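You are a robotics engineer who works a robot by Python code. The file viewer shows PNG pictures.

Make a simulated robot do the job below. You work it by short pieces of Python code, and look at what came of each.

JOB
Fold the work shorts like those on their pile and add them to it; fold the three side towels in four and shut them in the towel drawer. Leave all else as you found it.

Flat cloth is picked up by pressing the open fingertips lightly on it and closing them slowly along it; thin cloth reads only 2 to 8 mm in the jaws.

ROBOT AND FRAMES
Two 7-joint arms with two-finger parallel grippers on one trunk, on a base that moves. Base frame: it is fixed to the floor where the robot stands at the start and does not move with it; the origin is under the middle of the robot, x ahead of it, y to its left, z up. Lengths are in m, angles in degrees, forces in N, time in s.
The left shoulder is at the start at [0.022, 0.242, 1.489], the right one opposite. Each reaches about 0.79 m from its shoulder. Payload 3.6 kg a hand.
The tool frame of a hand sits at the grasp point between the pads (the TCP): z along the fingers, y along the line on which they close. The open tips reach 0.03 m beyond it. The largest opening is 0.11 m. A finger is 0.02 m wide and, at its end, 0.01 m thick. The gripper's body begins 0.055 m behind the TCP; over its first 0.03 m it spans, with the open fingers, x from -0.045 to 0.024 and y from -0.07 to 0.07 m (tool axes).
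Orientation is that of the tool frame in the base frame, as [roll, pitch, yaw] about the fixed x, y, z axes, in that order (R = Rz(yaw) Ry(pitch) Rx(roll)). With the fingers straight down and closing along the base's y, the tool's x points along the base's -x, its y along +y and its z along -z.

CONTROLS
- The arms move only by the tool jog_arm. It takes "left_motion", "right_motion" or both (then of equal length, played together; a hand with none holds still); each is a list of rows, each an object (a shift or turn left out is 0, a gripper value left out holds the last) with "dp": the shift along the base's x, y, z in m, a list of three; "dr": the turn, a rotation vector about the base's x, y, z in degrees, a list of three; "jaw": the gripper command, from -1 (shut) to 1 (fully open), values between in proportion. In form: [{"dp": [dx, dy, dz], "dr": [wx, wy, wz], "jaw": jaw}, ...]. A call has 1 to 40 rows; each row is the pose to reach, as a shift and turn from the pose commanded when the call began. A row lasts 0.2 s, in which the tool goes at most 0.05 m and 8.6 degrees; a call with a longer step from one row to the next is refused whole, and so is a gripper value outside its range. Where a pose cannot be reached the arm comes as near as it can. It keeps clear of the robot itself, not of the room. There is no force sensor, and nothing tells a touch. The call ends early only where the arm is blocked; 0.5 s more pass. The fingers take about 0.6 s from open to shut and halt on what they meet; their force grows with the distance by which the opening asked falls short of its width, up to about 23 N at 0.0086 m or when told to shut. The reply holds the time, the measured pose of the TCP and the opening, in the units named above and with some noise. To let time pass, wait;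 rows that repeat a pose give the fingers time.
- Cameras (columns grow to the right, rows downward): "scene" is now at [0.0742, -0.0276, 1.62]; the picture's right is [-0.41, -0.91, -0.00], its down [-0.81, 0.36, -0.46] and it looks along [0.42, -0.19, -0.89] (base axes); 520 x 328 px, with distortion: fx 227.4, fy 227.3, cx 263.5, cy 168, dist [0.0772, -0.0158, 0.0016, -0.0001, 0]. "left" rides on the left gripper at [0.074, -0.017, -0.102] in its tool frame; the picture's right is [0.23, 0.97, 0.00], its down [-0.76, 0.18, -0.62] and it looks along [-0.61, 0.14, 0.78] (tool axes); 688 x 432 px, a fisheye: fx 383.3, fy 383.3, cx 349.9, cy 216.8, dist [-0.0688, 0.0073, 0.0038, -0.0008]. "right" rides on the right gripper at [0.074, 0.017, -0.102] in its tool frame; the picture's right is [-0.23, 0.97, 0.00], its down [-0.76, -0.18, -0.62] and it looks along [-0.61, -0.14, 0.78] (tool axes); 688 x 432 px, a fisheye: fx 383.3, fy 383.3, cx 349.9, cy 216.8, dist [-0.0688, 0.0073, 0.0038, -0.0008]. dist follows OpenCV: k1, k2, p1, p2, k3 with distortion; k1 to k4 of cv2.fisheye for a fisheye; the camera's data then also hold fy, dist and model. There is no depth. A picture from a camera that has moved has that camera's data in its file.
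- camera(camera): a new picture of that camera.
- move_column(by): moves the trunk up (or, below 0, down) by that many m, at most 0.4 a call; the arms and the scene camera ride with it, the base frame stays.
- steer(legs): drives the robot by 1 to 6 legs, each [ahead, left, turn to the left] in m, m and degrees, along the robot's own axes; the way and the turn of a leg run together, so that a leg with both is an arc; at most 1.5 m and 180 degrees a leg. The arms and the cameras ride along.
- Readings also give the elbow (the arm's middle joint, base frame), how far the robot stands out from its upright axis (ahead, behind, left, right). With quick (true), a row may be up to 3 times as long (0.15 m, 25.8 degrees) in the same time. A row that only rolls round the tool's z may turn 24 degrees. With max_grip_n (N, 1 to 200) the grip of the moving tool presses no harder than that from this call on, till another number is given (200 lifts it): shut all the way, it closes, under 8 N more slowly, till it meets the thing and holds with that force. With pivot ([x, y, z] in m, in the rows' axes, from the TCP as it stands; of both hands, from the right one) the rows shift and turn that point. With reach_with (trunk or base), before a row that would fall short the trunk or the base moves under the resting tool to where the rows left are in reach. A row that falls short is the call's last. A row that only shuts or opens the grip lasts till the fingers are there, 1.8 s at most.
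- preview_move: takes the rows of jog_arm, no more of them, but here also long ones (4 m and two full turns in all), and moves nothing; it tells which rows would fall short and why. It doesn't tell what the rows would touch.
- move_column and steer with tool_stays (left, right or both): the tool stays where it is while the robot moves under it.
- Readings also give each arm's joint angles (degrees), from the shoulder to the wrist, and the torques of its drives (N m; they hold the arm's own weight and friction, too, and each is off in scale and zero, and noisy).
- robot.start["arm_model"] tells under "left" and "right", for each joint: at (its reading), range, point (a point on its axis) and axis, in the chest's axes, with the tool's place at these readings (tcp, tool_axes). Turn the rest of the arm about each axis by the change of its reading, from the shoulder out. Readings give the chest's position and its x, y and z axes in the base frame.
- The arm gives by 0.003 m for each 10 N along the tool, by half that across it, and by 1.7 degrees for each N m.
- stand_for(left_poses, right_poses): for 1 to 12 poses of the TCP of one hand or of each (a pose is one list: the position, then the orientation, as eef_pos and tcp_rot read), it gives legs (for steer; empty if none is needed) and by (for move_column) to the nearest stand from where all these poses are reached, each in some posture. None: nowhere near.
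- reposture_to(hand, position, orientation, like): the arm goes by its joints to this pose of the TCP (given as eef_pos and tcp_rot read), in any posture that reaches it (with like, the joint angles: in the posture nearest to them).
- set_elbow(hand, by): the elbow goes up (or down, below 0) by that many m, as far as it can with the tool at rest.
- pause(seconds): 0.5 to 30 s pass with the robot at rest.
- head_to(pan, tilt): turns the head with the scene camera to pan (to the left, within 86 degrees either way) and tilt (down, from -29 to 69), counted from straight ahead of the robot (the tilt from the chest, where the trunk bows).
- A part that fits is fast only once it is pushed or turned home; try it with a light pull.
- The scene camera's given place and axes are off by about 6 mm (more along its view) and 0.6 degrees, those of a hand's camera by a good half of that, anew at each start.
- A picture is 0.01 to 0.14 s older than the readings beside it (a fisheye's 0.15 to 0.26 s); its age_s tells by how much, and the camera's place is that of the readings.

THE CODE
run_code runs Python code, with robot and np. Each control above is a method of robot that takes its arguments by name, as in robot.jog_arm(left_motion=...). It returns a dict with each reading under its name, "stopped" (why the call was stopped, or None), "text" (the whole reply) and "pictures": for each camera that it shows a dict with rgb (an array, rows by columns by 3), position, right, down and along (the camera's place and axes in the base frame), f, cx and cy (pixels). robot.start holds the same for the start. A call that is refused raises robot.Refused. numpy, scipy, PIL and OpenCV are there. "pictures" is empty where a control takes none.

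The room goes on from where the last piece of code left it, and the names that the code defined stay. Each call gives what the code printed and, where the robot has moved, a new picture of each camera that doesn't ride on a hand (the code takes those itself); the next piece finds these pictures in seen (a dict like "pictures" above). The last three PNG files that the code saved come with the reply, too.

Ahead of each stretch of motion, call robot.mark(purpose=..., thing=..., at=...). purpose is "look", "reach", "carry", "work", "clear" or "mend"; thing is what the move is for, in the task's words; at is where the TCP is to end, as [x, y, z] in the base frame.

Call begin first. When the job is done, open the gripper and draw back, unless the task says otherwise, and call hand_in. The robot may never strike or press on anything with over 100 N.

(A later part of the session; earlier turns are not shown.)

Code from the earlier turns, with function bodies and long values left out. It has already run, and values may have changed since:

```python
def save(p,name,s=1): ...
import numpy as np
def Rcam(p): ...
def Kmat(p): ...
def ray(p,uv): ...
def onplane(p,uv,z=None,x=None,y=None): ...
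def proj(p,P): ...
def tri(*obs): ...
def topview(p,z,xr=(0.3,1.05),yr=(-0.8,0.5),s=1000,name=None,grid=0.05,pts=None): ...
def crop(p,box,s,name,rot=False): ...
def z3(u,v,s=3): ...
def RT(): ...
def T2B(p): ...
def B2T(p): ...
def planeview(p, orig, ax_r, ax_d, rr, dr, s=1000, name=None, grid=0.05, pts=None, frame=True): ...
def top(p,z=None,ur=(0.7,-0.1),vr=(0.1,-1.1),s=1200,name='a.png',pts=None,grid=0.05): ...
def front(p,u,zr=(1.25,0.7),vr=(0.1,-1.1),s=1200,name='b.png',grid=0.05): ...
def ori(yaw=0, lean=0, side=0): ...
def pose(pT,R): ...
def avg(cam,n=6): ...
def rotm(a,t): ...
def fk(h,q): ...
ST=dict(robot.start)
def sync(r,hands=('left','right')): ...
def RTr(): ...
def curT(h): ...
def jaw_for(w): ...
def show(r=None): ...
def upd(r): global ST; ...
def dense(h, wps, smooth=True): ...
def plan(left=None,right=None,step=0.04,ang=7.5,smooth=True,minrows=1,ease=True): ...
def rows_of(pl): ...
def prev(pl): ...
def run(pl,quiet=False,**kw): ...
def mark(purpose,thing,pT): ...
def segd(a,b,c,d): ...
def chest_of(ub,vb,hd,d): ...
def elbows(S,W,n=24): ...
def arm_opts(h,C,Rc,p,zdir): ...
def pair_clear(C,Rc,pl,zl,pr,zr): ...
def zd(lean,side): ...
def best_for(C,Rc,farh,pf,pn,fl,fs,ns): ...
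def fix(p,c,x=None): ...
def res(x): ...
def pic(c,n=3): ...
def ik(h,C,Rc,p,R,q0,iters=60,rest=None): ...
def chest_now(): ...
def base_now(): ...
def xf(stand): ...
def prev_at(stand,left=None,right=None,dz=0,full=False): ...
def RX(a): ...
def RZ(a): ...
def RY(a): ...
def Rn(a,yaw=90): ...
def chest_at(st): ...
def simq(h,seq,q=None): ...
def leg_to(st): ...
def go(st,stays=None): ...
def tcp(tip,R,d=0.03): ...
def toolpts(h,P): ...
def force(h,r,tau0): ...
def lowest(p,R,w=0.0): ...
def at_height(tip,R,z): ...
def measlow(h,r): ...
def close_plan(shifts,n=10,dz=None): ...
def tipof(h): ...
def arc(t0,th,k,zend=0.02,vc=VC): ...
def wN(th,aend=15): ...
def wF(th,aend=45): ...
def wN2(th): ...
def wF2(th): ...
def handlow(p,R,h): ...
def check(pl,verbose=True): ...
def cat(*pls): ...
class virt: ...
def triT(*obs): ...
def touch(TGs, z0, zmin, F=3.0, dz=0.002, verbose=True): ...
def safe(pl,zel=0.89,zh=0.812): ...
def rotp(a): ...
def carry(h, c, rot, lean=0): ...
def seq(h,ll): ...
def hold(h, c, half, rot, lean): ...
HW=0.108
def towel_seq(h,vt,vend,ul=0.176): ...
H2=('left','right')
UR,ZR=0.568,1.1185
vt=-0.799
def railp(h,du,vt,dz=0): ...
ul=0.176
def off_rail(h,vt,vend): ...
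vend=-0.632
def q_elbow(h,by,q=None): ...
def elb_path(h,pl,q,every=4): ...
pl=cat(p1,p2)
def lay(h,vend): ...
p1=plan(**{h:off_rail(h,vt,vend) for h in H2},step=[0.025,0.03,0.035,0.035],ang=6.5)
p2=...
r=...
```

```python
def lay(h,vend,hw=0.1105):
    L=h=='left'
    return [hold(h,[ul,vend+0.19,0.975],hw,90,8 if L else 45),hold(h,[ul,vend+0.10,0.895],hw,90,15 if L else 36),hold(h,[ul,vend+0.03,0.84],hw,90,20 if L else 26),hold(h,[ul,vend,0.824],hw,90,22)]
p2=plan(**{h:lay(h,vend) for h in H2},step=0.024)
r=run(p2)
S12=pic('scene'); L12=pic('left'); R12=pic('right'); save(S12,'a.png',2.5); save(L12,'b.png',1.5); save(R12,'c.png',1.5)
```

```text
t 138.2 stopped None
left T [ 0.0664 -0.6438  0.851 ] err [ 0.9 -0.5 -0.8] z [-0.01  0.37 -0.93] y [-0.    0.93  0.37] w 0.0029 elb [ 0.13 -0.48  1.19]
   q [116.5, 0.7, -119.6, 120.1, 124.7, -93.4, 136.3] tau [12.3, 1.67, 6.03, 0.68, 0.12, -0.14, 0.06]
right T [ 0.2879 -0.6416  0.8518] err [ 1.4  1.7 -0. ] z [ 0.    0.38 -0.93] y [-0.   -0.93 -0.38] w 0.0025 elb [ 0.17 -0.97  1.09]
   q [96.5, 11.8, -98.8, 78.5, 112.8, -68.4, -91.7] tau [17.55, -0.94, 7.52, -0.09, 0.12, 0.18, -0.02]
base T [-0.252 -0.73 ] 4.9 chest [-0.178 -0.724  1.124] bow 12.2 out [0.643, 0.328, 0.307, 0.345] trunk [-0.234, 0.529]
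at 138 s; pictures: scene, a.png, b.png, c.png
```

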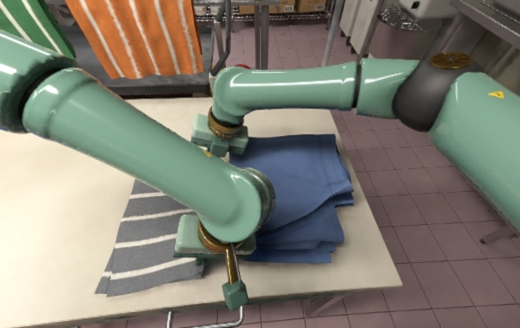

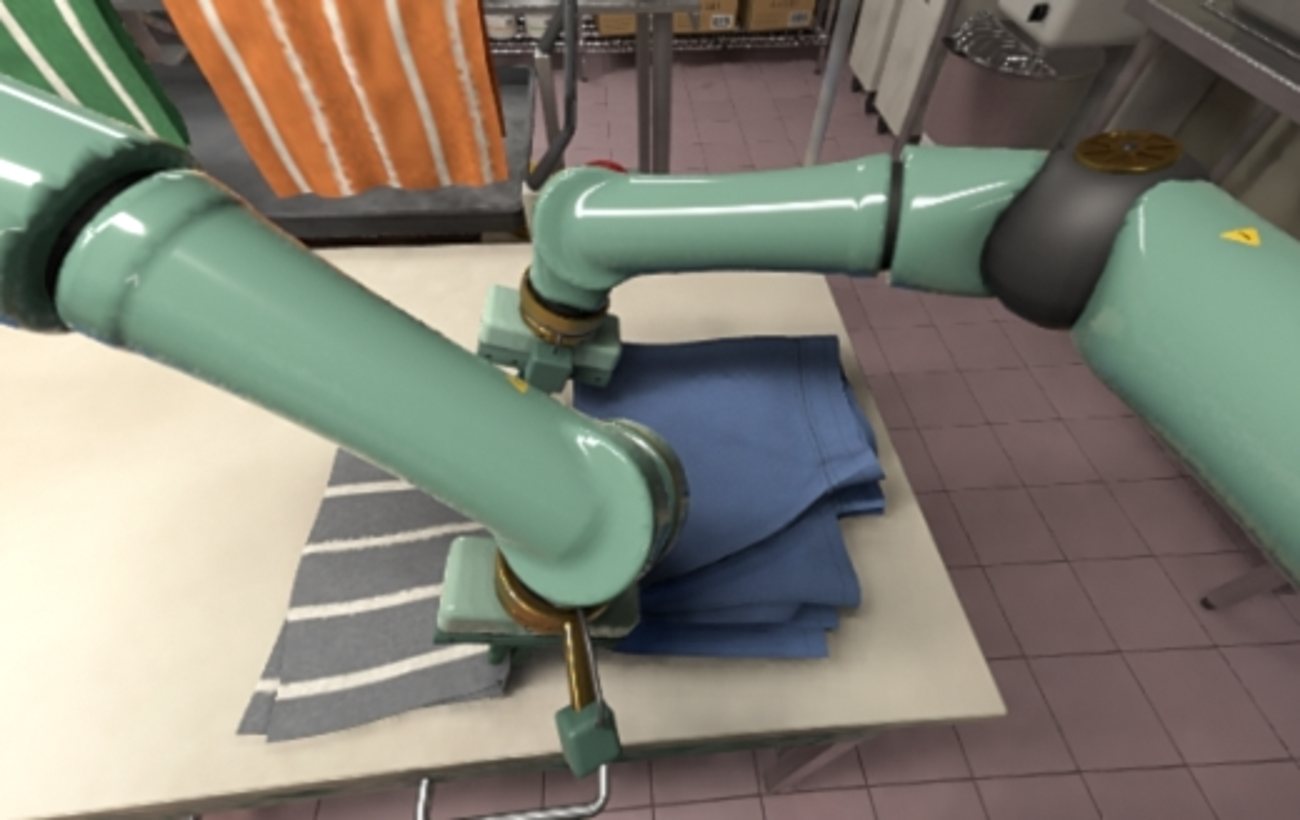

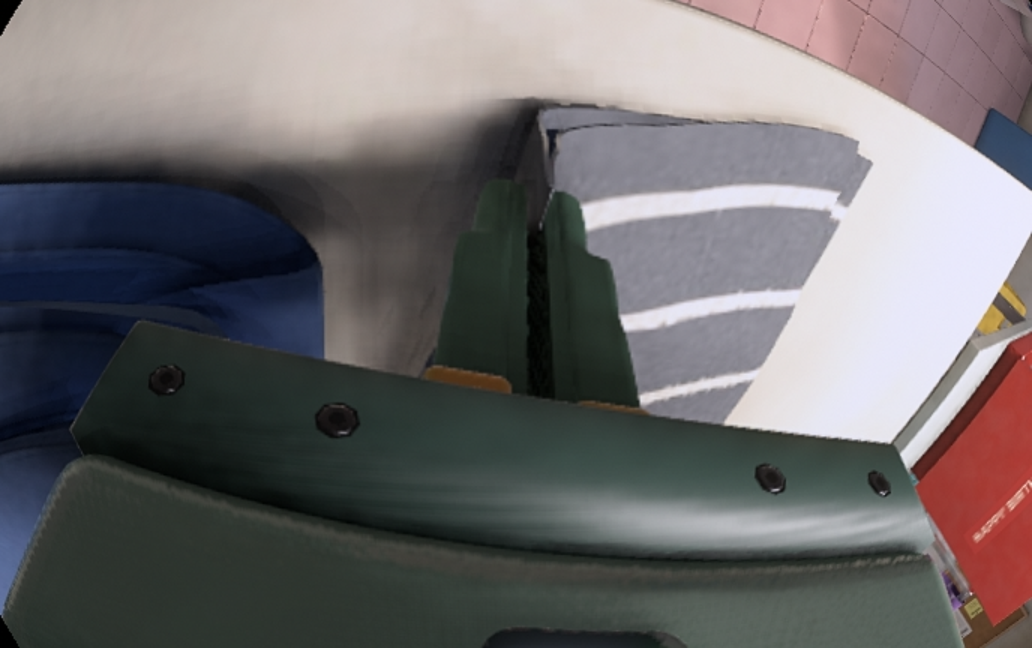

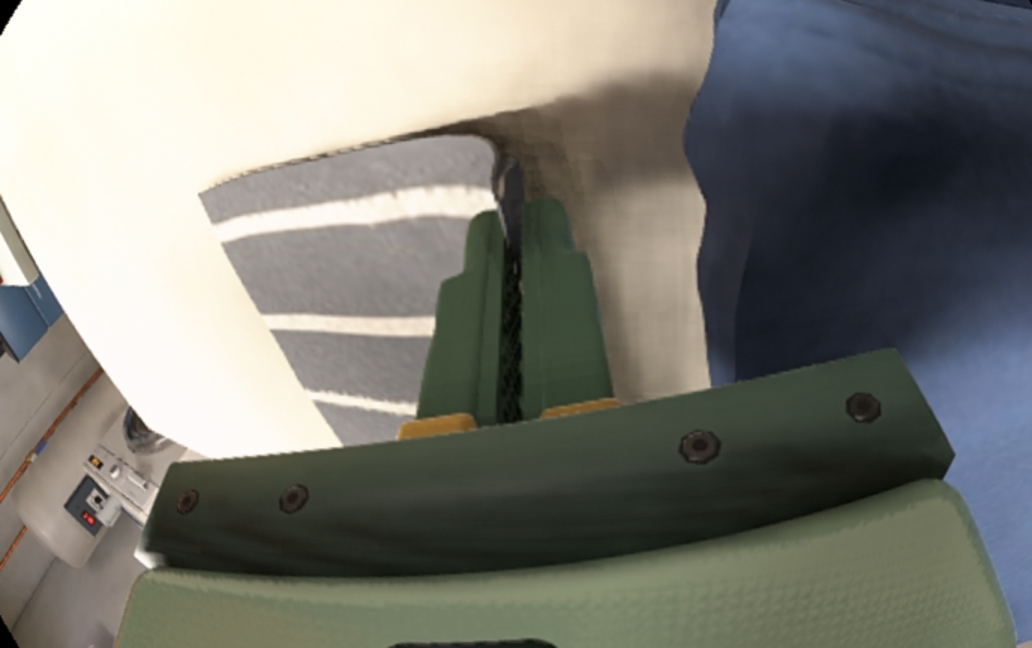

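```python
def release_half(vend):
    p1=plan(**{h:[(curT(h)[0]+[0,-0.006,0.003],curT(h)[1],jaw_for(0.035))] for h in H2},minrows=3,ease=False)
    return p1
def to_ready(vend,cready):
    j=jaw_for(0.05)
    return {h:[hold(h,[ul,vend-0.022,0.865],0.1105,90,22)+(jaw_for(0.035),),hold(h,[ul+0.04,vend-0.03,0.97],HW,62,25 if h=='left' else 35)+(j,),hold(h,[0.35,(vend+cready[1])/2,1.07],HW,22,60)+(j,),hold(h,cready,HW,0,90)+(j,)] for h in H2}
st_next=(-0.275,-0.47,5); vt=-0.495
b=base_now(); cready=[UR-0.07-(st_next[0]-b[0]),vt-(st_next[1]-b[1]),ZR]
p1=release_half(vend)
with virt(p1): p2=plan(**to_ready(vend,cready),step=[0.025,0.04,0.045,0.045],ang=8.2)
pl=cat(p1,p2)
if safe(pl,zel=0.89,zh=0.86):
    mark('clear','grey side towel',p2['left'][-1][0])
    r=run(pl,quiet=True)
    S13=pic('scene'); top(S13,z=0.803,ur=(0.45,-0.08),vr=(-0.3,-1.05),s=1400,name='a.png')
    mark('reach','orange side towel',railp('left',0.012,vt)[0])
    r=go((st_next[0],st_next[1],b[2]))
    L13=pic('left'); R13=pic('right')
    planeview(L13,[0.559,0,0],[0,1,0],[0,0,1],(vt+0.19,vt-0.19),(1.17,0.87),2000,'b.png',0.02)
    planeview(R13,[0.559,0,0],[0,1,0],[0,0,1],(vt+0.19,vt-0.19),(1.17,0.87),2000,'c.png',0.02)
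```

```text
rows 21 | left hand would fall short: row 6 (row 6: the arm would meet the robot's body; short by 0.008 m and 2.0 degrees; another posture of the arm reaches the last pose; with reach_with the robot looks for a place from which the rows are in reach)
left lowest elbow [ 0.127 -0.417  1.148] end [ 0.13 -0.42  1.15] lowest hand part [ 0.11  -0.731  0.878] q end [ 108.   12. -100.   76.   23.  -69.   27.]
right lowest elbow [ 0.172 -0.976  1.085] end [ 0.14 -1.1   1.13] lowest hand part [ 0.241 -0.731  0.878] q end [106.  37. -95.  94.  21. -73.  24.]
at 138 s; pictures: scene
```

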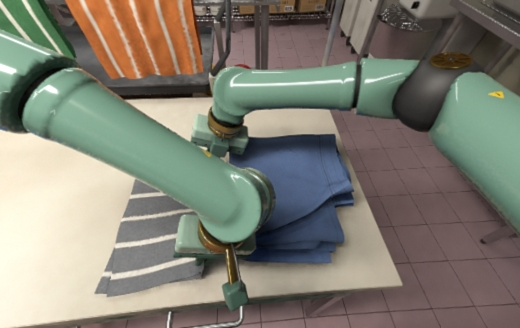

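```python
def to_ready(vend,cready):
    j=jaw_for(0.05)
    return {h:[hold(h,[ul+0.006,vend-0.022,0.86],0.1105,90,12 if h=='left' else 22)+(jaw_for(0.035),),hold(h,[ul+0.07,vend-0.02,0.96],HW,60,18 if h=='left' else 35)+(j,),hold(h,[0.39,(vend+cready[1])/2,1.07],HW,22,58)+(j,),hold(h,cready,HW,0,90)+(j,)] for h in H2}
with virt(p1): p2=plan(**to_ready(vend,cready),step=[0.025,0.04,0.045,0.045],ang=8.2)
pl=cat(p1,p2)
if safe(pl,zel=0.89,zh=0.86):
    mark('clear','grey side towel',p2['left'][-1][0])
    r=run(pl,quiet=True)
    S13=pic('scene'); top(S13,z=0.803,ur=(0.45,-0.08),vr=(-0.3,-1.05),s=1400,name='a.png')
    mark('reach','orange side towel',railp('left',0.012,vt)[0])
    r=go((st_next[0],st_next[1],b[2]))
    L13=pic('left'); R13=pic('right')
    planeview(L13,[0.559,0,0],[0,1,0],[0,0,1],(vt+0.19,vt-0.19),(1.17,0.87),2000,'b.png',0.02)
    planeview(R13,[0.559,0,0],[0,1,0],[0,0,1],(vt+0.19,vt-0.19),(1.17,0.87),2000,'c.png',0.02)
```

```text
rows 22 | every row is in reach
left lowest elbow [ 0.127 -0.418  1.154] end [ 0.13 -0.42  1.15] lowest hand part [ 0.11  -0.731  0.878] q end [ 110.   12. -102.   76.   23.  -69.   28.]
right lowest elbow [ 0.172 -0.976  1.085] end [ 0.14 -1.1   1.13] lowest hand part [ 0.241 -0.731  0.878] q end [105.  37. -94.  94.  21. -73.  23.]
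leg [-0.001  0.261  0.   ] stopped None
t 145.3 stopped None
left T [ 0.4697 -0.3855  1.1175] err [0. 0. 0.] z [ 1. -0.  0.] y [0. 0. 1.] w 0.0499 elb [ 0.1  -0.16  1.16]
   q [111.1, 12.1, -103.4, 76.7, 24.3, -68.5, 29.7] tau [17.75, 0.62, 7.3, -0.76, -0.82, -0.37, 0.03]
right T [ 0.471  -0.6006  1.1183] err [0. 0. 0.] z [1. 0. 0.] y [ 0. -0. -1.] w 0.0498 elb [ 0.12 -0.84  1.13]
   q [104.7, 36.4, -93.1, 94.0, 21.0, -73.1, 22.3] tau [17.18, -0.49, 8.08, -0.61, -0.76, -0.41, 0.03]
base T [-0.274 -0.471] 4.6 chest [-0.199 -0.464  1.121] bow 12.3 out [0.781, 0.328, 0.35, 0.469] trunk [-0.235, 0.528]
at 145 s; pictures: scene, a.png, b.png, c.png
```

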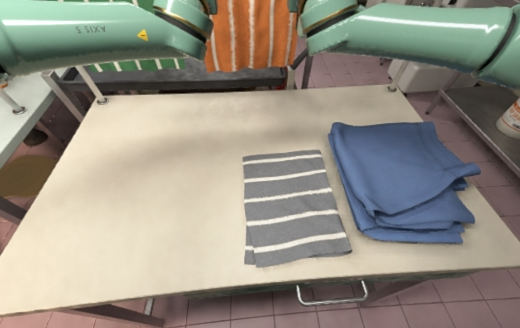

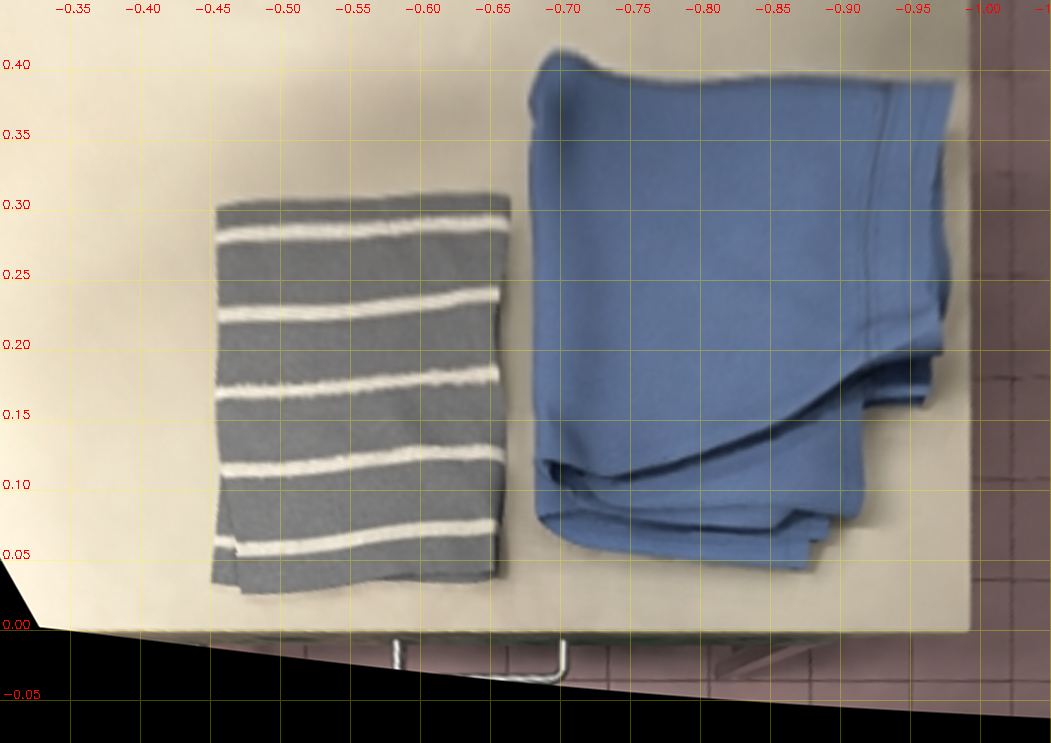

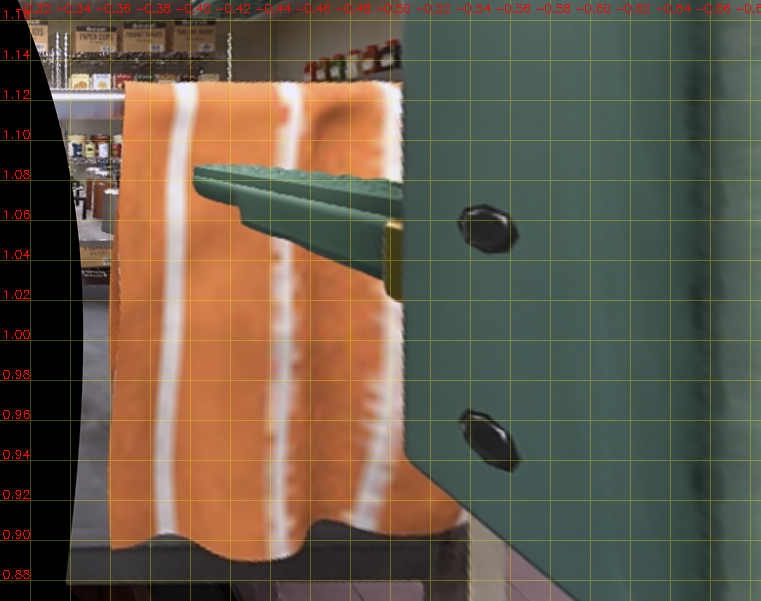

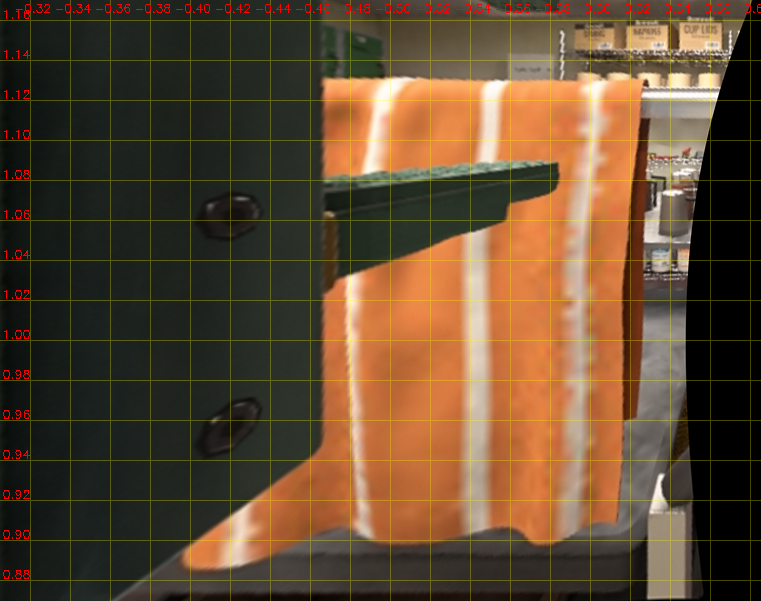

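```python
DZ={'left':0.001,'right':0.0}; DU={'left':0.0,'right':-0.001}
def rail_pinch(vt,name):
    pl=plan(**{h:[railp(h,-0.025,vt)+(jaw_for(0.05),),railp(h,0.012,vt)+(jaw_for(0.044),)] for h in H2},step=[0.02,0.012])
    if not safe(pl): raise RuntimeError('unsafe')
    r=run(pl,quiet=True)
    mark('work',name+', pinch at the rail',pl['left'][-1][0])
    r=run({h:[(curT(h)[0],curT(h)[1],-1.0)] for h in H2},max_grip_n=10,quiet=True); print('on rail',r['left_grip_width'],r['right_grip_width'])
    assert 0.015<r['left_grip_width']<0.025 and 0.015<r['right_grip_width']<0.025
    r=run(plan(**{h:[railp(h,-0.022,vt)] for h in H2},step=0.004,ease=False))
    return r
vt=-0.497
r=rail_pinch(vt,'orange side towel')
save(avg('left',2),'b.png',1.2); save(avg('right',2),'c.png',1.2)
vend=-0.412
def off_rail(h,vt,vend):
    L=h=='left'; vs=vend+0.225
    return [hold(h,[0.48,vt,1.15],HW,0,82),hold(h,[0.385,vt+0.08*(vs-vt),1.17],HW+0.001,5,65),hold(h,[0.28,vt+0.55*(vs-vt),1.10],HW+0.002,45,35 if L else 55),hold(h,[ul,vs,1.015],HW+0.003,90,5 if L else 45)]
p1=plan(**{h:off_rail(h,vt,vend) for h in H2},step=[0.025,0.03,0.035,0.035],ang=6.5)
with virt(p1): p2=plan(**{h:lay(h,vend,0.112) for h in H2},step=0.024)
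print(safe(cat(p1,p2),zel=0.89,zh=0.85))
```

```text
rows 7 | every row is in reach
left lowest elbow [ 0.112 -0.242  1.142] end [ 0.11 -0.24  1.14] lowest hand part [ 0.423 -0.363  1.048] q end [ 109.   -3. -108.   40.   20.  -43.   22.]
right lowest elbow [ 0.122 -0.839  1.127] end [ 0.14 -0.79  1.13] lowest hand part [ 0.394 -0.557  1.048] q end [106.  27. -96.  69.  16. -54.  18.]
on rail 0.0199 0.0191
t 152.2 stopped None
left T [ 0.5173 -0.3906  1.1202] err [ 1.3 -1.6  0.7] z [ 1. -0. -0.] y [ 0. -0.  1.] w 0.0105 elb [ 0.11 -0.2   1.15]
   q [110.3, 4.8, -105.0, 58.4, 21.9, -55.3, 25.1] tau [18.32, 0.66, 6.27, -0.84, -0.77, -0.46, 0.08]
right T [ 0.5132 -0.609   1.1191] err [-1.8 -4.   0.6] z [ 1.  0. -0.] y [-0.  0. -1.] w 0.0031 elb [ 0.13 -0.82  1.13]
   q [105.4, 32.1, -94.1, 81.2, 18.6, -62.8, 19.4] tau [18.67, -0.56, 7.6, -1.24, -0.79, -0.22, -0.02]
base T [-0.274 -0.471] 4.5 chest [-0.198 -0.465  1.121] bow 12.3 out [0.828, 0.328, 0.314, 0.451] trunk [-0.235, 0.528]
rows 38 | every row is in reach
left lowest elbow [ 0.11  -0.189  1.16 ] end [ 0.1  -0.27  1.21] lowest hand part [ 0.109 -0.509  0.877] q end [ 123.   -9. -123.  111.  130.  -84.  127.]
right lowest elbow [ 0.146 -0.741  1.057] end [ 0.15 -0.74  1.06] lowest hand part [ 0.243 -0.509  0.877] q end [ 91.  17. -90.  78. 112. -77. -95.]
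True
at 154 s; pictures: scene, b.png, c.png
```

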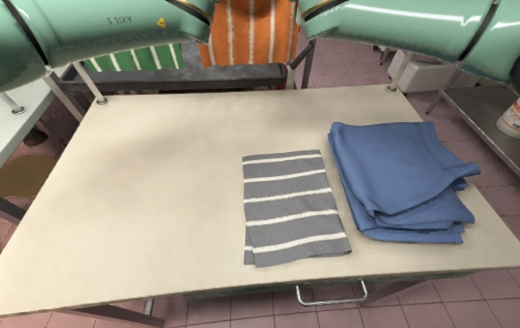

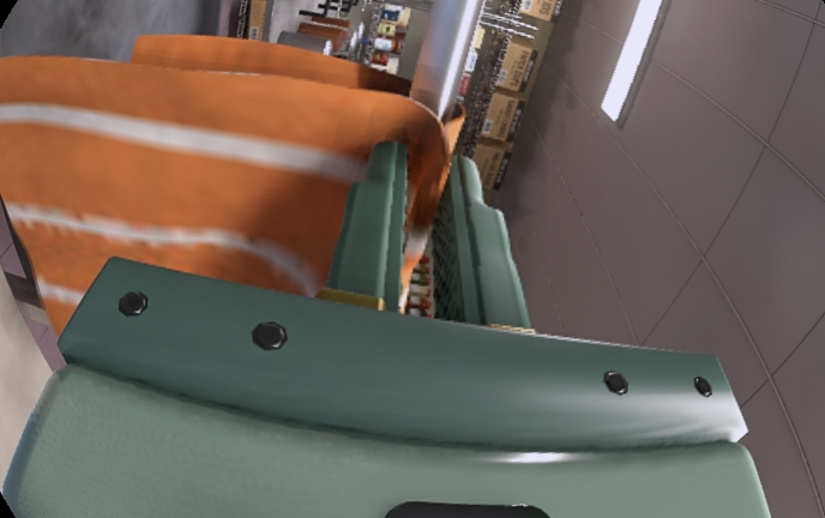

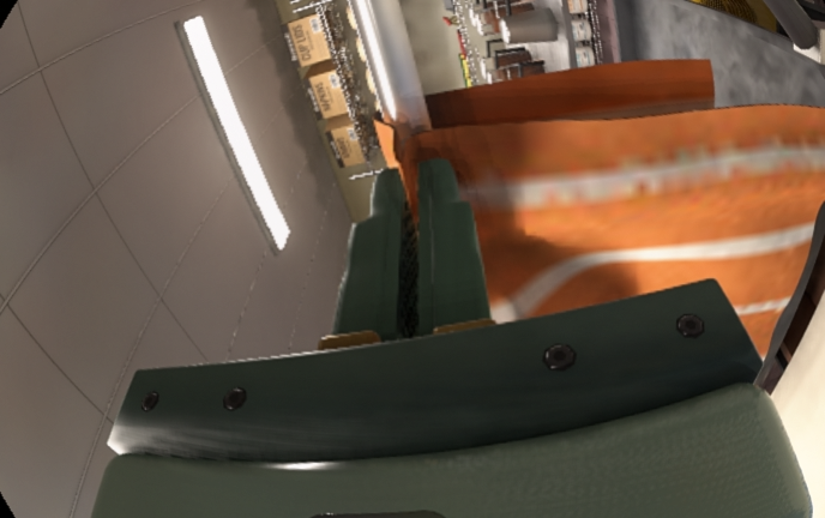

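```python
r=run({h:[(curT(h)[0],curT(h)[1],-1.0)]*2 for h in H2},max_grip_n=200,quiet=True); print(r['left_grip_width'],r['right_grip_width'])
save(avg('left',2),'b.png',1.5)
```

```text
0.0101 0.0025
at 155 s; pictures: scene, b.png
```

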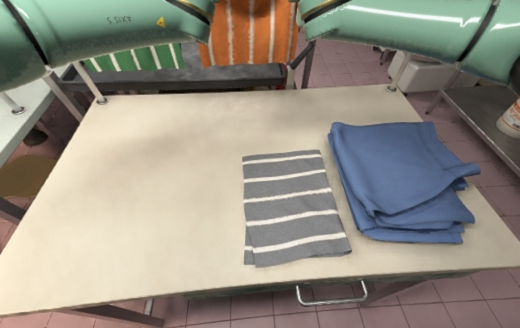

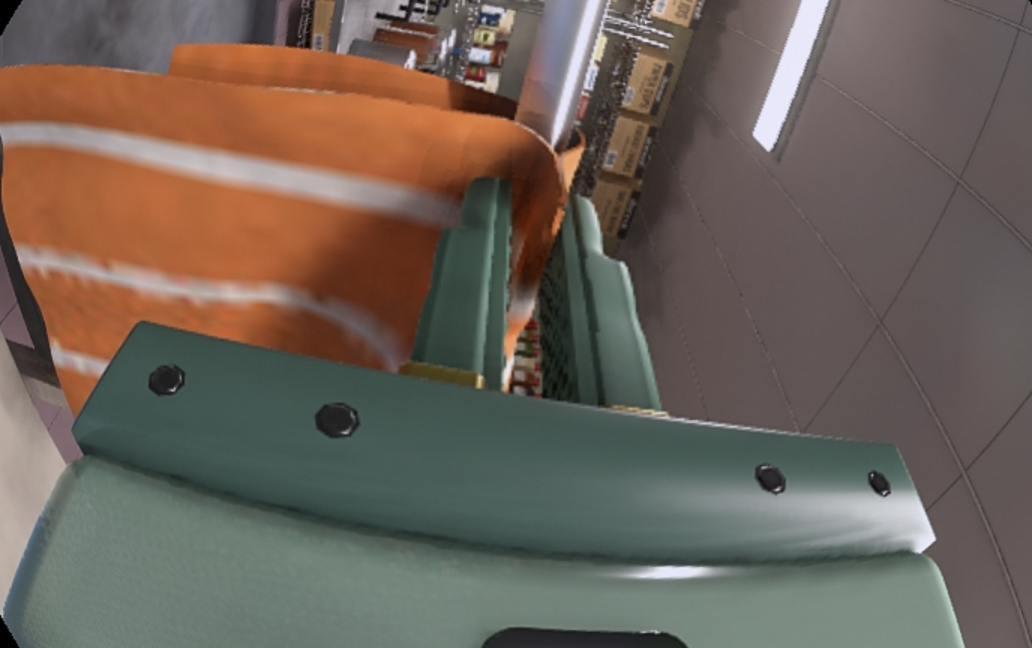

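```python
mark('carry','orange side towel',p2['left'][-1][0])
pa={h:p1[h][:4] for h in H2}; pb={h:p1[h][4:] for h in H2}
r=run(pa,quiet=True); print(r['left_grip_width'],r['right_grip_width'],tipof('left'))
save(avg('left',1),'b.png',1.2)
```

```text
0.01 0.0025 [ 0.46885139 -0.38813936  1.15332149]
at 157 s; pictures: scene, b.png
```

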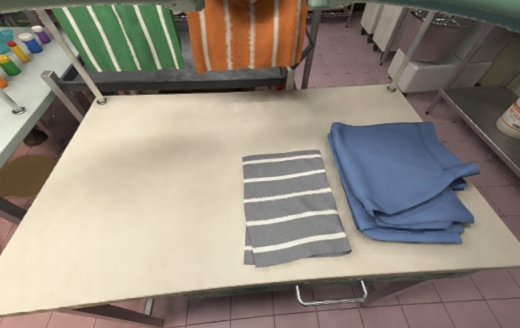

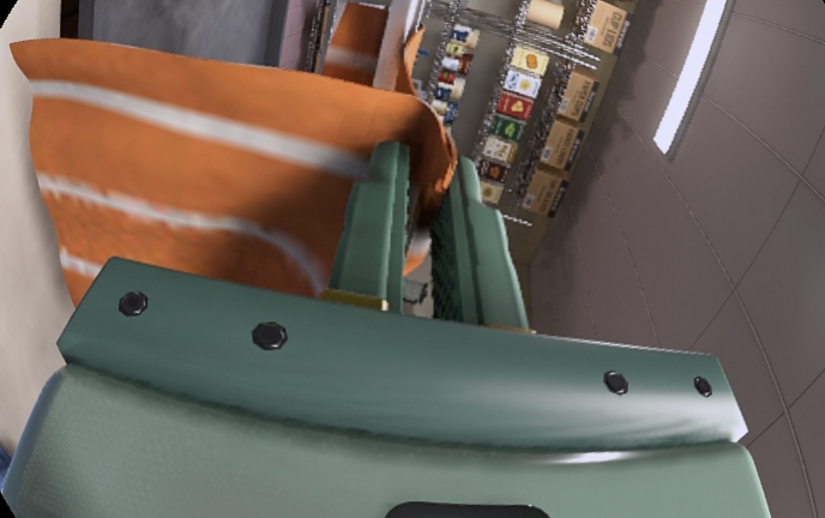

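```python
r=run(pb,quiet=True); print(r['left_grip_width'],r['right_grip_width'])
a=avg('scene',1)
assert r['left_grip_width']>0.0015 and r['right_grip_width']>0.0015
r=run(p2)
S12=pic('scene'); save(a,'a.png',2); save(S12,'b.png',2.5); save(avg('left',2),'c.png',1.5)
```

```text
0.0079 0.0025
t 168.2 stopped None
left T [ 0.0646 -0.4254  0.8533] err [ 0.6 -2.1  1.5] z [-0.    0.37 -0.93] y [-0.    0.93  0.37] w 0.0082 elb [ 0.1  -0.26  1.2 ]
   q [120.4, -7.6, -121.3, 110.4, 129.6, -87.9, 128.7] tau [12.41, 2.73, 5.79, -0.18, 0.0, -0.21, 0.03]
right T [ 0.2876 -0.426   0.8544] err [-0.4 -2.7  2.6] z [-0.    0.38 -0.93] y [-0.   -0.93 -0.38] w 0.0026 elb [ 0.14 -0.75  1.06]
   q [90.5, 17.6, -88.7, 78.3, 111.1, -77.5, -94.7] tau [16.99, -0.65, 7.73, 1.33, 0.17, 0.27, -0.02]
base T [-0.274 -0.471] 4.5 chest [-0.2   -0.465  1.122] bow 12.2 out [0.661, 0.328, 0.302, 0.373] trunk [-0.235, 0.528]
at 168 s; pictures: scene, a.png, b.png, c.png
```

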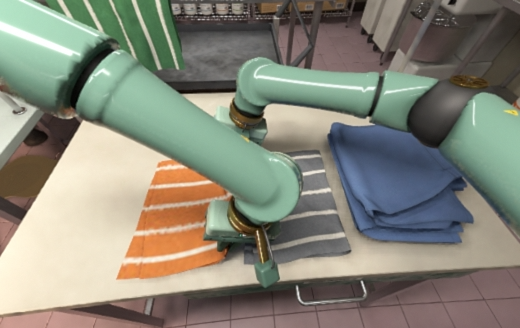

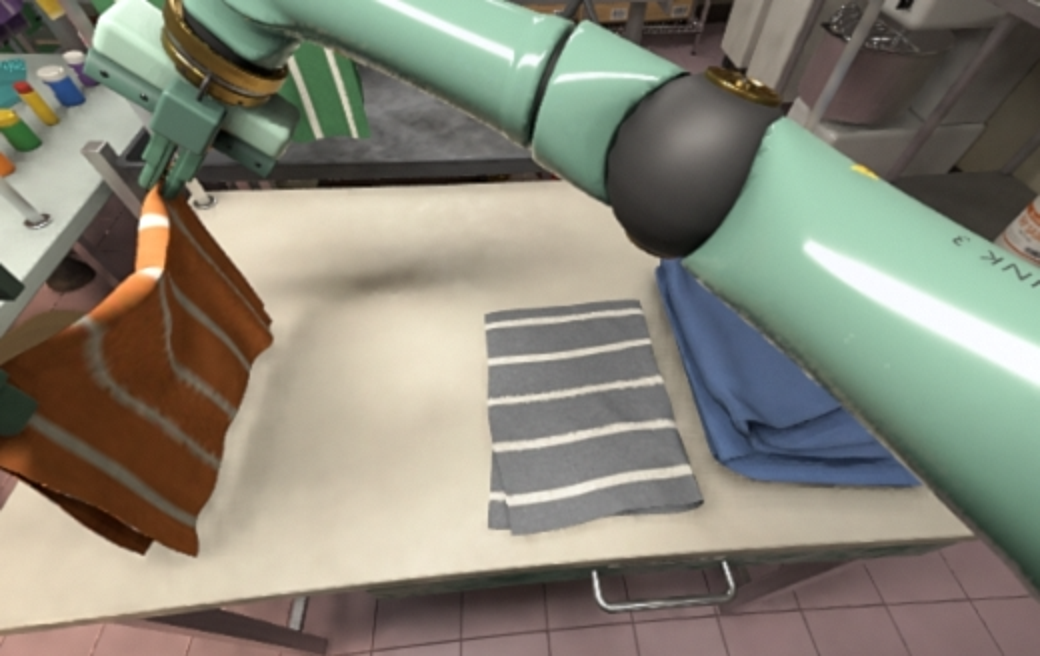

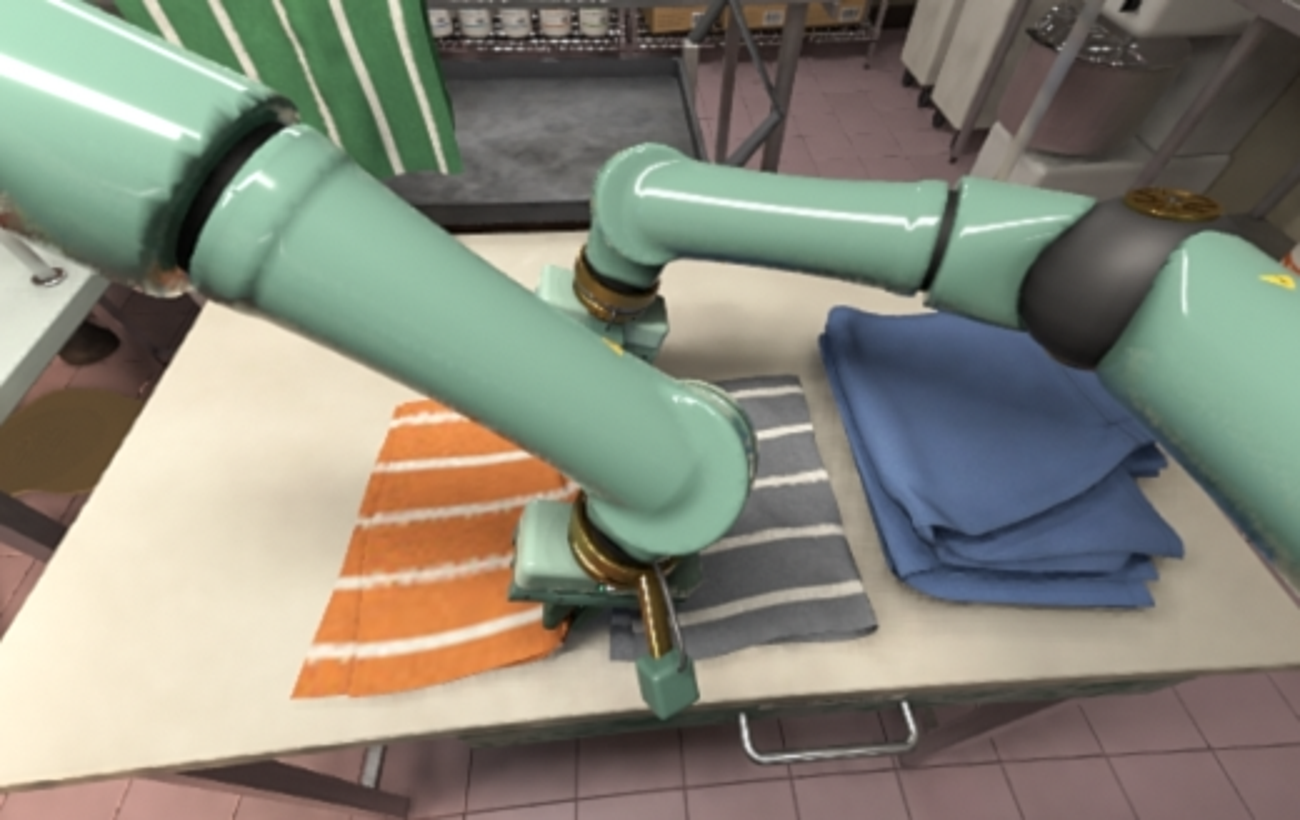

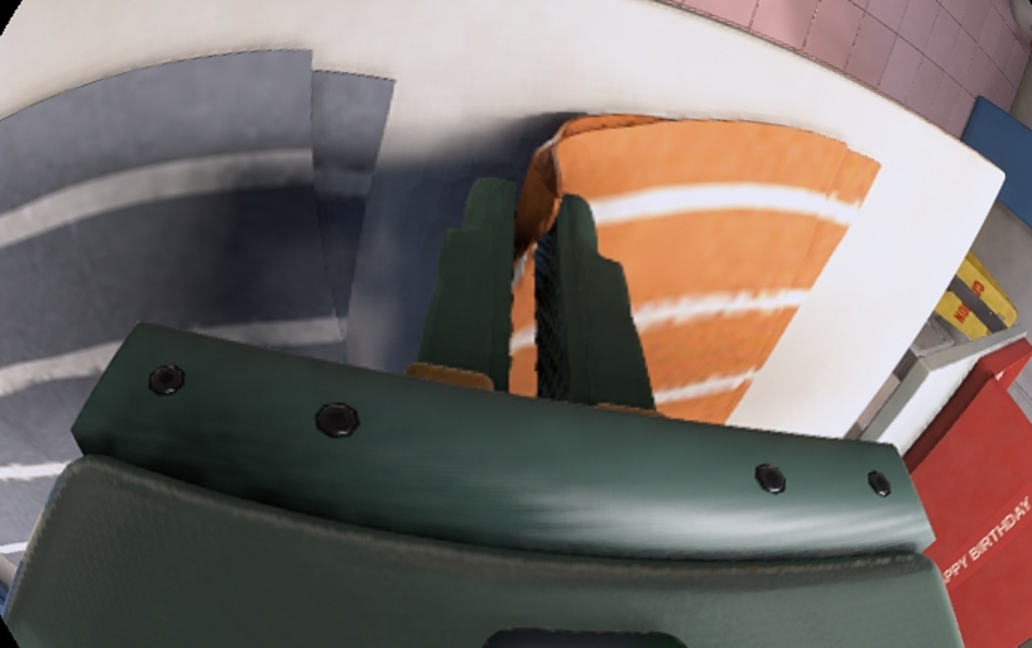

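```python
st_next=(-0.275,-0.23,5); vt=-0.178
b=base_now(); cready=[UR-0.07-(st_next[0]-b[0]),vt-(st_next[1]-b[1]),ZR-0.012]
def to_ready(vend,cready,lean=90):
    j=jaw_for(0.05)
    return {h:[hold(h,[ul+0.006,vend-0.022,0.86],0.1105,90,12 if h=='left' else 22)+(jaw_for(0.035),),hold(h,[ul+0.07,vend-0.02,0.96],HW,60,18 if h=='left' else 35)+(j,),hold(h,[0.39,(vend+cready[1])/2,1.07],HW,22,62)+(j,),hold(h,cready,HW,0,lean)+(j,)] for h in H2}
p1=release_half(vend)
with virt(p1): p2=plan(**to_ready(vend,cready,100),step=[0.025,0.04,0.045,0.045],ang=8.2)
pl=cat(p1,p2)
if safe(pl,zel=0.89,zh=0.86):
    mark('clear','orange side towel',p2['left'][-1][0])
    r=run(pl,quiet=True)
    S13=pic('scene'); top(S13,z=0.803,ur=(0.45,-0.08),vr=(0.05,-0.75),s=1400,name='a.png')
    mark('reach','green side towel',railp('left',0.012,vt)[0])
    r=go((st_next[0],st_next[1],b[2]))
    L13=pic('left'); R13=pic('right')
    planeview(L13,[0.559,0,0],[0,1,0],[0,0,1],(vt+0.19,vt-0.19),(1.17,0.87),2000,'b.png',0.02)
    planeview(R13,[0.559,0,0],[0,1,0],[0,0,1],(vt+0.19,vt-0.19),(1.17,0.87),2000,'c.png',0.02)
```

```text
rows 23 | every row is in reach
left lowest elbow [ 0.091 -0.113  1.155] end [ 0.09 -0.11  1.16] lowest hand part [ 0.109 -0.511  0.878] q end [ 111.   21. -114.   81.    6.  -69.   48.]
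right lowest elbow [ 0.143 -0.746  1.057] end [ 0.14 -0.78  1.06] lowest hand part [ 0.243 -0.511  0.878] q end [ 90.  23. -81.  85.   1. -77.  23.]
leg [0.018 0.241 0.   ] stopped None
t 176.2 stopped None
left T [ 0.4684 -0.0689  1.1019] err [0. 0. 0.] z [0.98 0.   0.18] y [-0.18 -0.    0.98] w 0.0501 elb [0.09 0.13 1.16]
   q [113.0, 20.4, -115.4, 81.8, 7.5, -69.7, 49.3] tau [17.84, 0.05, 7.24, -1.44, -0.63, -0.7, 0.03]
right T [ 0.4668 -0.2852  1.1024] err [0. 0. 0.] z [0.99 0.   0.17] y [ 0.17 -0.   -0.99] w 0.0497 elb [ 0.14 -0.54  1.06]
   q [90.2, 24.0, -80.7, 86.6, 1.1, -77.5, 22.4] tau [18.08, 0.07, 7.56, 2.05, -0.85, -0.24, 0.03]
base T [-0.279 -0.227] 4.6 chest [-0.2   -0.222  1.12 ] bow 12.4 out [0.793, 0.327, 0.402, 0.411] trunk [-0.233, 0.53]
at 176 s; pictures: scene, a.png, b.png, c.png
```

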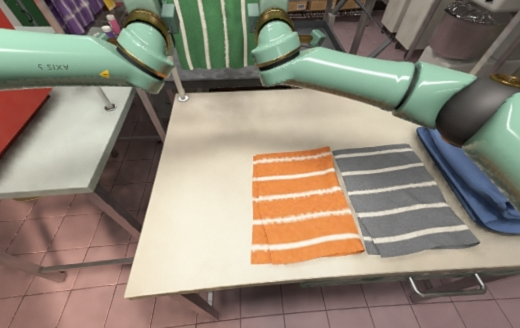

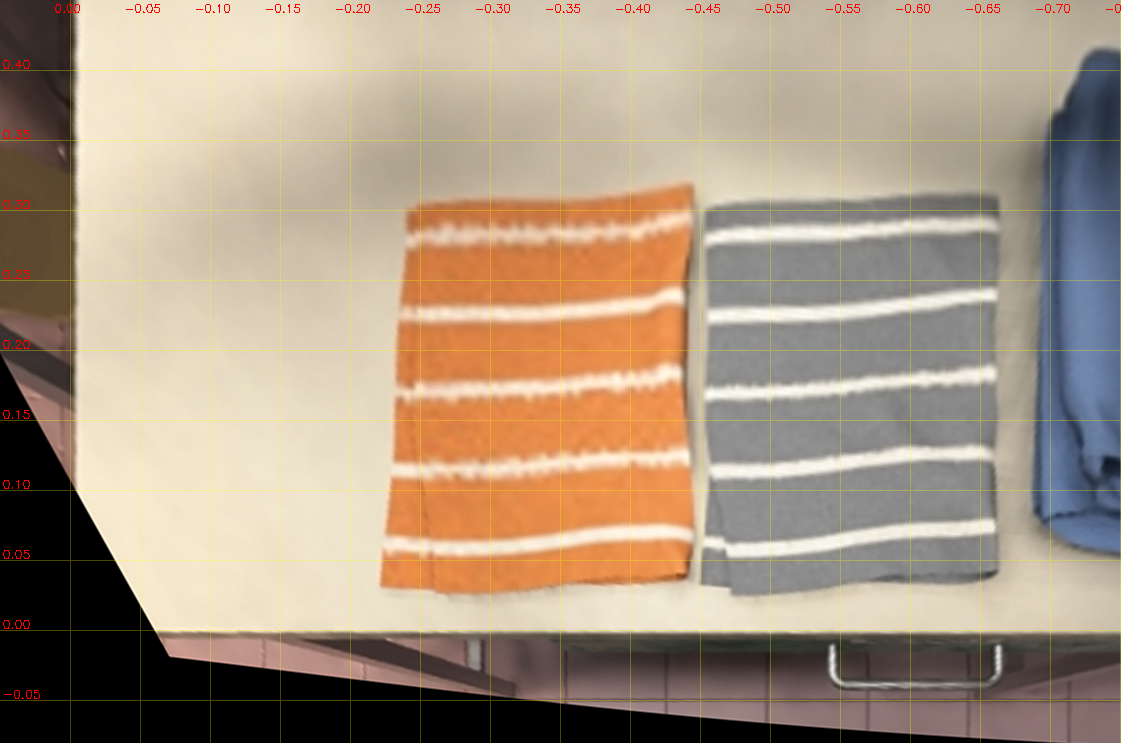

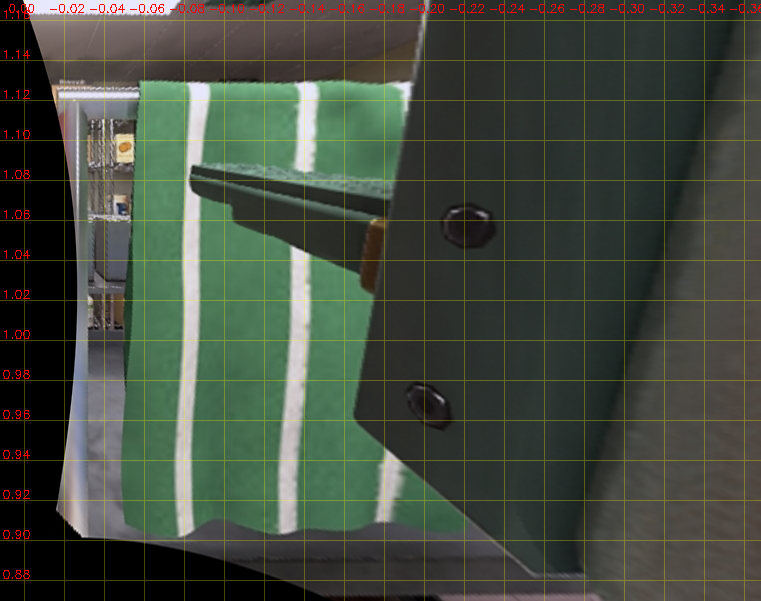

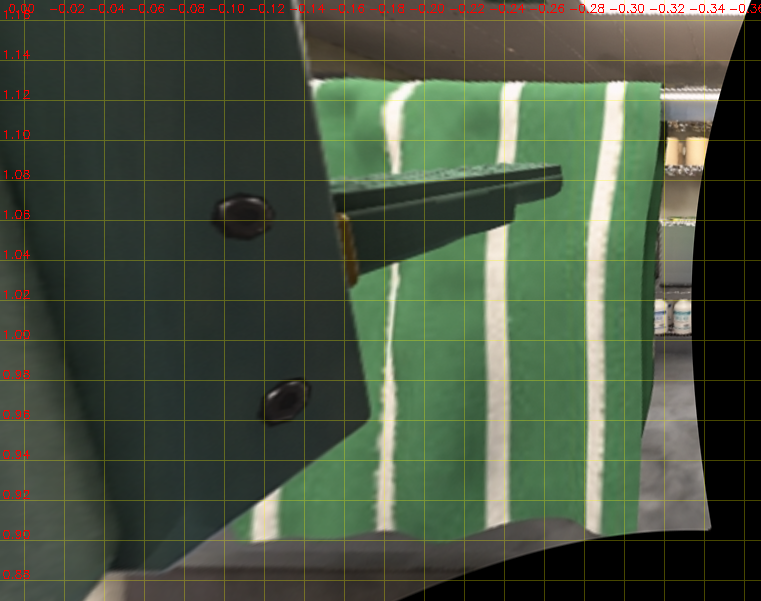

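```python
LEAN=95
def railp(h,du,vt,dz=0): return hold(h,[UR+du+DU[h],vt,ZR+DZ[h]+dz+du*np.tan(np.radians(LEAN-90))],HW,0,LEAN)
vt=-0.188
r=rail_pinch(vt,'green side towel')
save(avg('left',2),'b.png',1.2); save(avg('right',2),'c.png',1.2)
vend=-0.187
p1=plan(**{h:off_rail(h,vt,vend) for h in H2},step=[0.025,0.03,0.035,0.035],ang=6.5)
with virt(p1): p2=plan(**{h:lay(h,vend,0.112) for h in H2},step=0.024)
print(safe(cat(p1,p2),zel=0.89,zh=0.85))
elb_path('left',cat(p1,p2),ST['left_joint angles'])
```

```text
rows 7 | every row is in reach
left lowest elbow [0.108 0.051 1.156] end [0.11 0.05 1.16] lowest hand part [ 0.404 -0.117  1.022] q end [ 112.    6. -119.   49.   10.  -43.   41.]
right lowest elbow [ 0.138 -0.536  1.062] end [ 0.15 -0.49  1.09] lowest hand part [ 0.402 -0.243  1.022] q end [ 97.  16. -84.  61.   4. -57.  17.]
on rail 0.0193 0.0199
t 183.6 stopped None
left T [ 0.5152 -0.0818  1.1144] err [-0.9 -1.8 -0.6] z [1.   0.01 0.09] y [-0.09  0.    1.  ] w 0.0029 elb [0.1  0.09 1.17]
   q [114.4, 12.6, -116.3, 65.4, 13.0, -54.9, 41.7] tau [18.81, 0.24, 6.32, -2.32, -0.62, -0.54, 0.02]
right T [ 0.5152 -0.2981  1.1136] err [ 0.1 -2.1 -0.4] z [1.   0.   0.09] y [ 0.09  0.01 -1.  ] w 0.0095 elb [ 0.14 -0.52  1.08]
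   q [94.8, 21.0, -80.8, 73.9, 5.9, -66.3, 16.8] tau [18.9, -0.35, 7.17, 1.56, -0.78, -0.29, -0.01]
base T [-0.279 -0.227] 4.6 chest [-0.2   -0.222  1.119] bow 12.4 out [0.834, 0.327, 0.362, 0.398] trunk [-0.233, 0.53]
rows 38 | every row is in reach
left lowest elbow [0.097 0.095 1.179] end [ 0.06 -0.08  1.25] lowest hand part [ 0.109 -0.284  0.877] q end [ 134.  -19. -130.  107.  138.  -70.  115.]
right lowest elbow [ 0.128 -0.506  1.004] end [ 0.13 -0.51  1.01] lowest hand part [ 0.243 -0.284  0.877] q end [ 79.  18. -71.  80. 105. -92. -91.]
True
left [[0.1, 0.1, 1.18], [0.05, 0.14, 1.27], [-0.0, 0.15, 1.32], [-0.04, 0.15, 1.35], [-0.07, 0.16, 1.36], [-0.09, 0.2, 1.34], [-0.09, 0.23, 1.32], [-0.01, 0.14, 1.33], [0.05, 0.03, 1.31], [0.07, -0.07, 1.25], [0.06, -0.08, 1.25]] [ 134.  -19. -130.  107.  138.  -70.  115.] 0.0
at 184 s; pictures: scene, b.png, c.png
```

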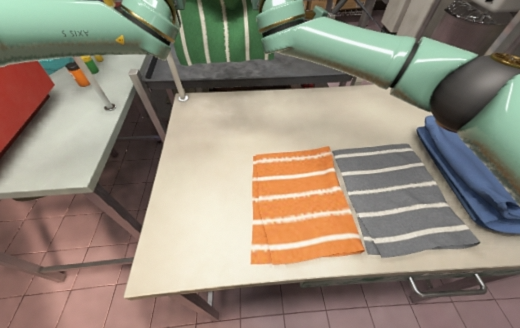

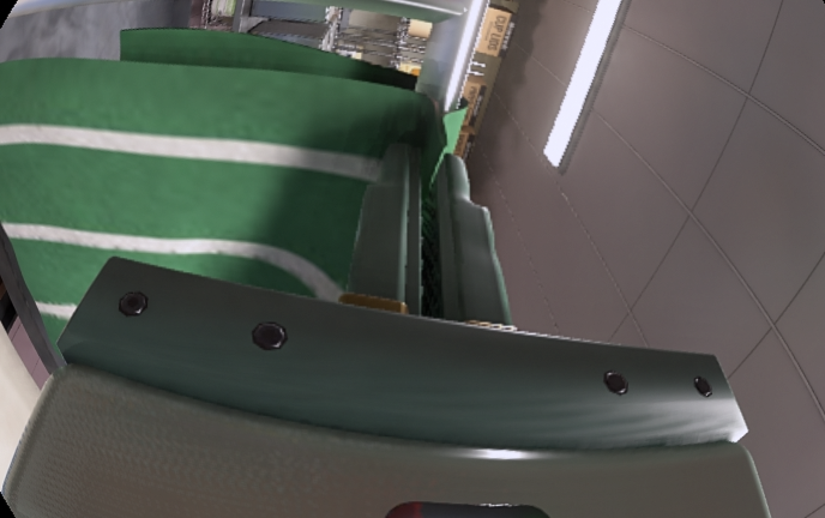

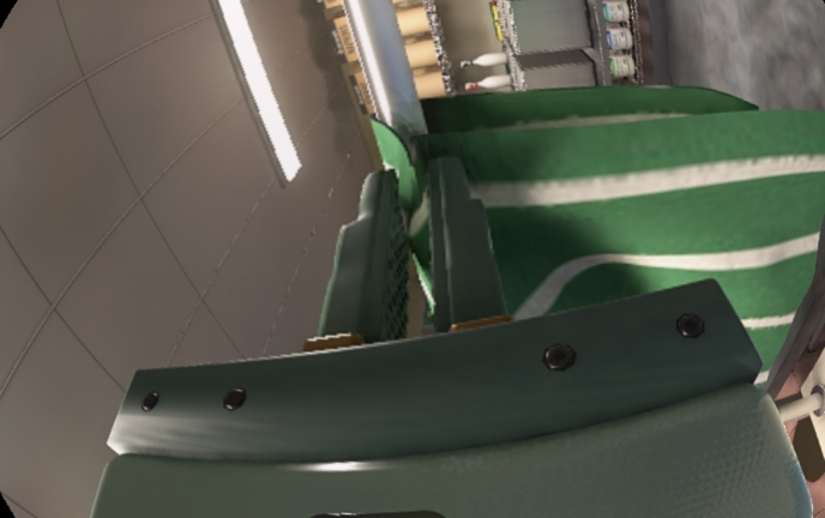

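```python
mark('carry','green side towel',p2['left'][-1][0])
r=run(p1,quiet=True,max_grip_n=200); print(r['left_grip_width'],r['right_grip_width'])
a=avg('scene',1)
assert r['left_grip_width']>0.0015 and r['right_grip_width']>0.0015
r=run(p2)
S12=pic('scene'); save(a,'a.png',2); save(S12,'b.png',2.5); save(avg('right',2),'c.png',1.5)
```

```text
0.0024 0.0027
t 193.4 stopped None
left T [ 0.0611 -0.1993  0.8527] err [-2.9 -1.1  0.9] z [-0.    0.37 -0.93] y [-0.    0.93  0.37] w 0.0024 elb [ 0.1  -0.04  1.2 ]
   q [121.2, -10.6, -120.6, 107.7, 132.0, -88.2, 128.5] tau [11.36, 2.93, 5.64, -0.44, 0.03, -0.18, 0.07]
right T [ 0.2889 -0.1998  0.8519] err [ 0.9 -1.6  0.1] z [ 0.    0.37 -0.93] y [-0.   -0.93 -0.37] w 0.0027 elb [ 0.13 -0.51  1.01]
   q [80.0, 18.6, -71.7, 80.6, 104.8, -92.0, -91.0] tau [16.93, -0.64, 6.83, 3.22, 0.06, 0.24, 0.09]
base T [-0.279 -0.227] 4.6 chest [-0.2   -0.222  1.119] bow 12.4 out [0.662, 0.327, 0.304, 0.388] trunk [-0.233, 0.53]
at 194 s; pictures: scene, a.png, b.png, c.png
```

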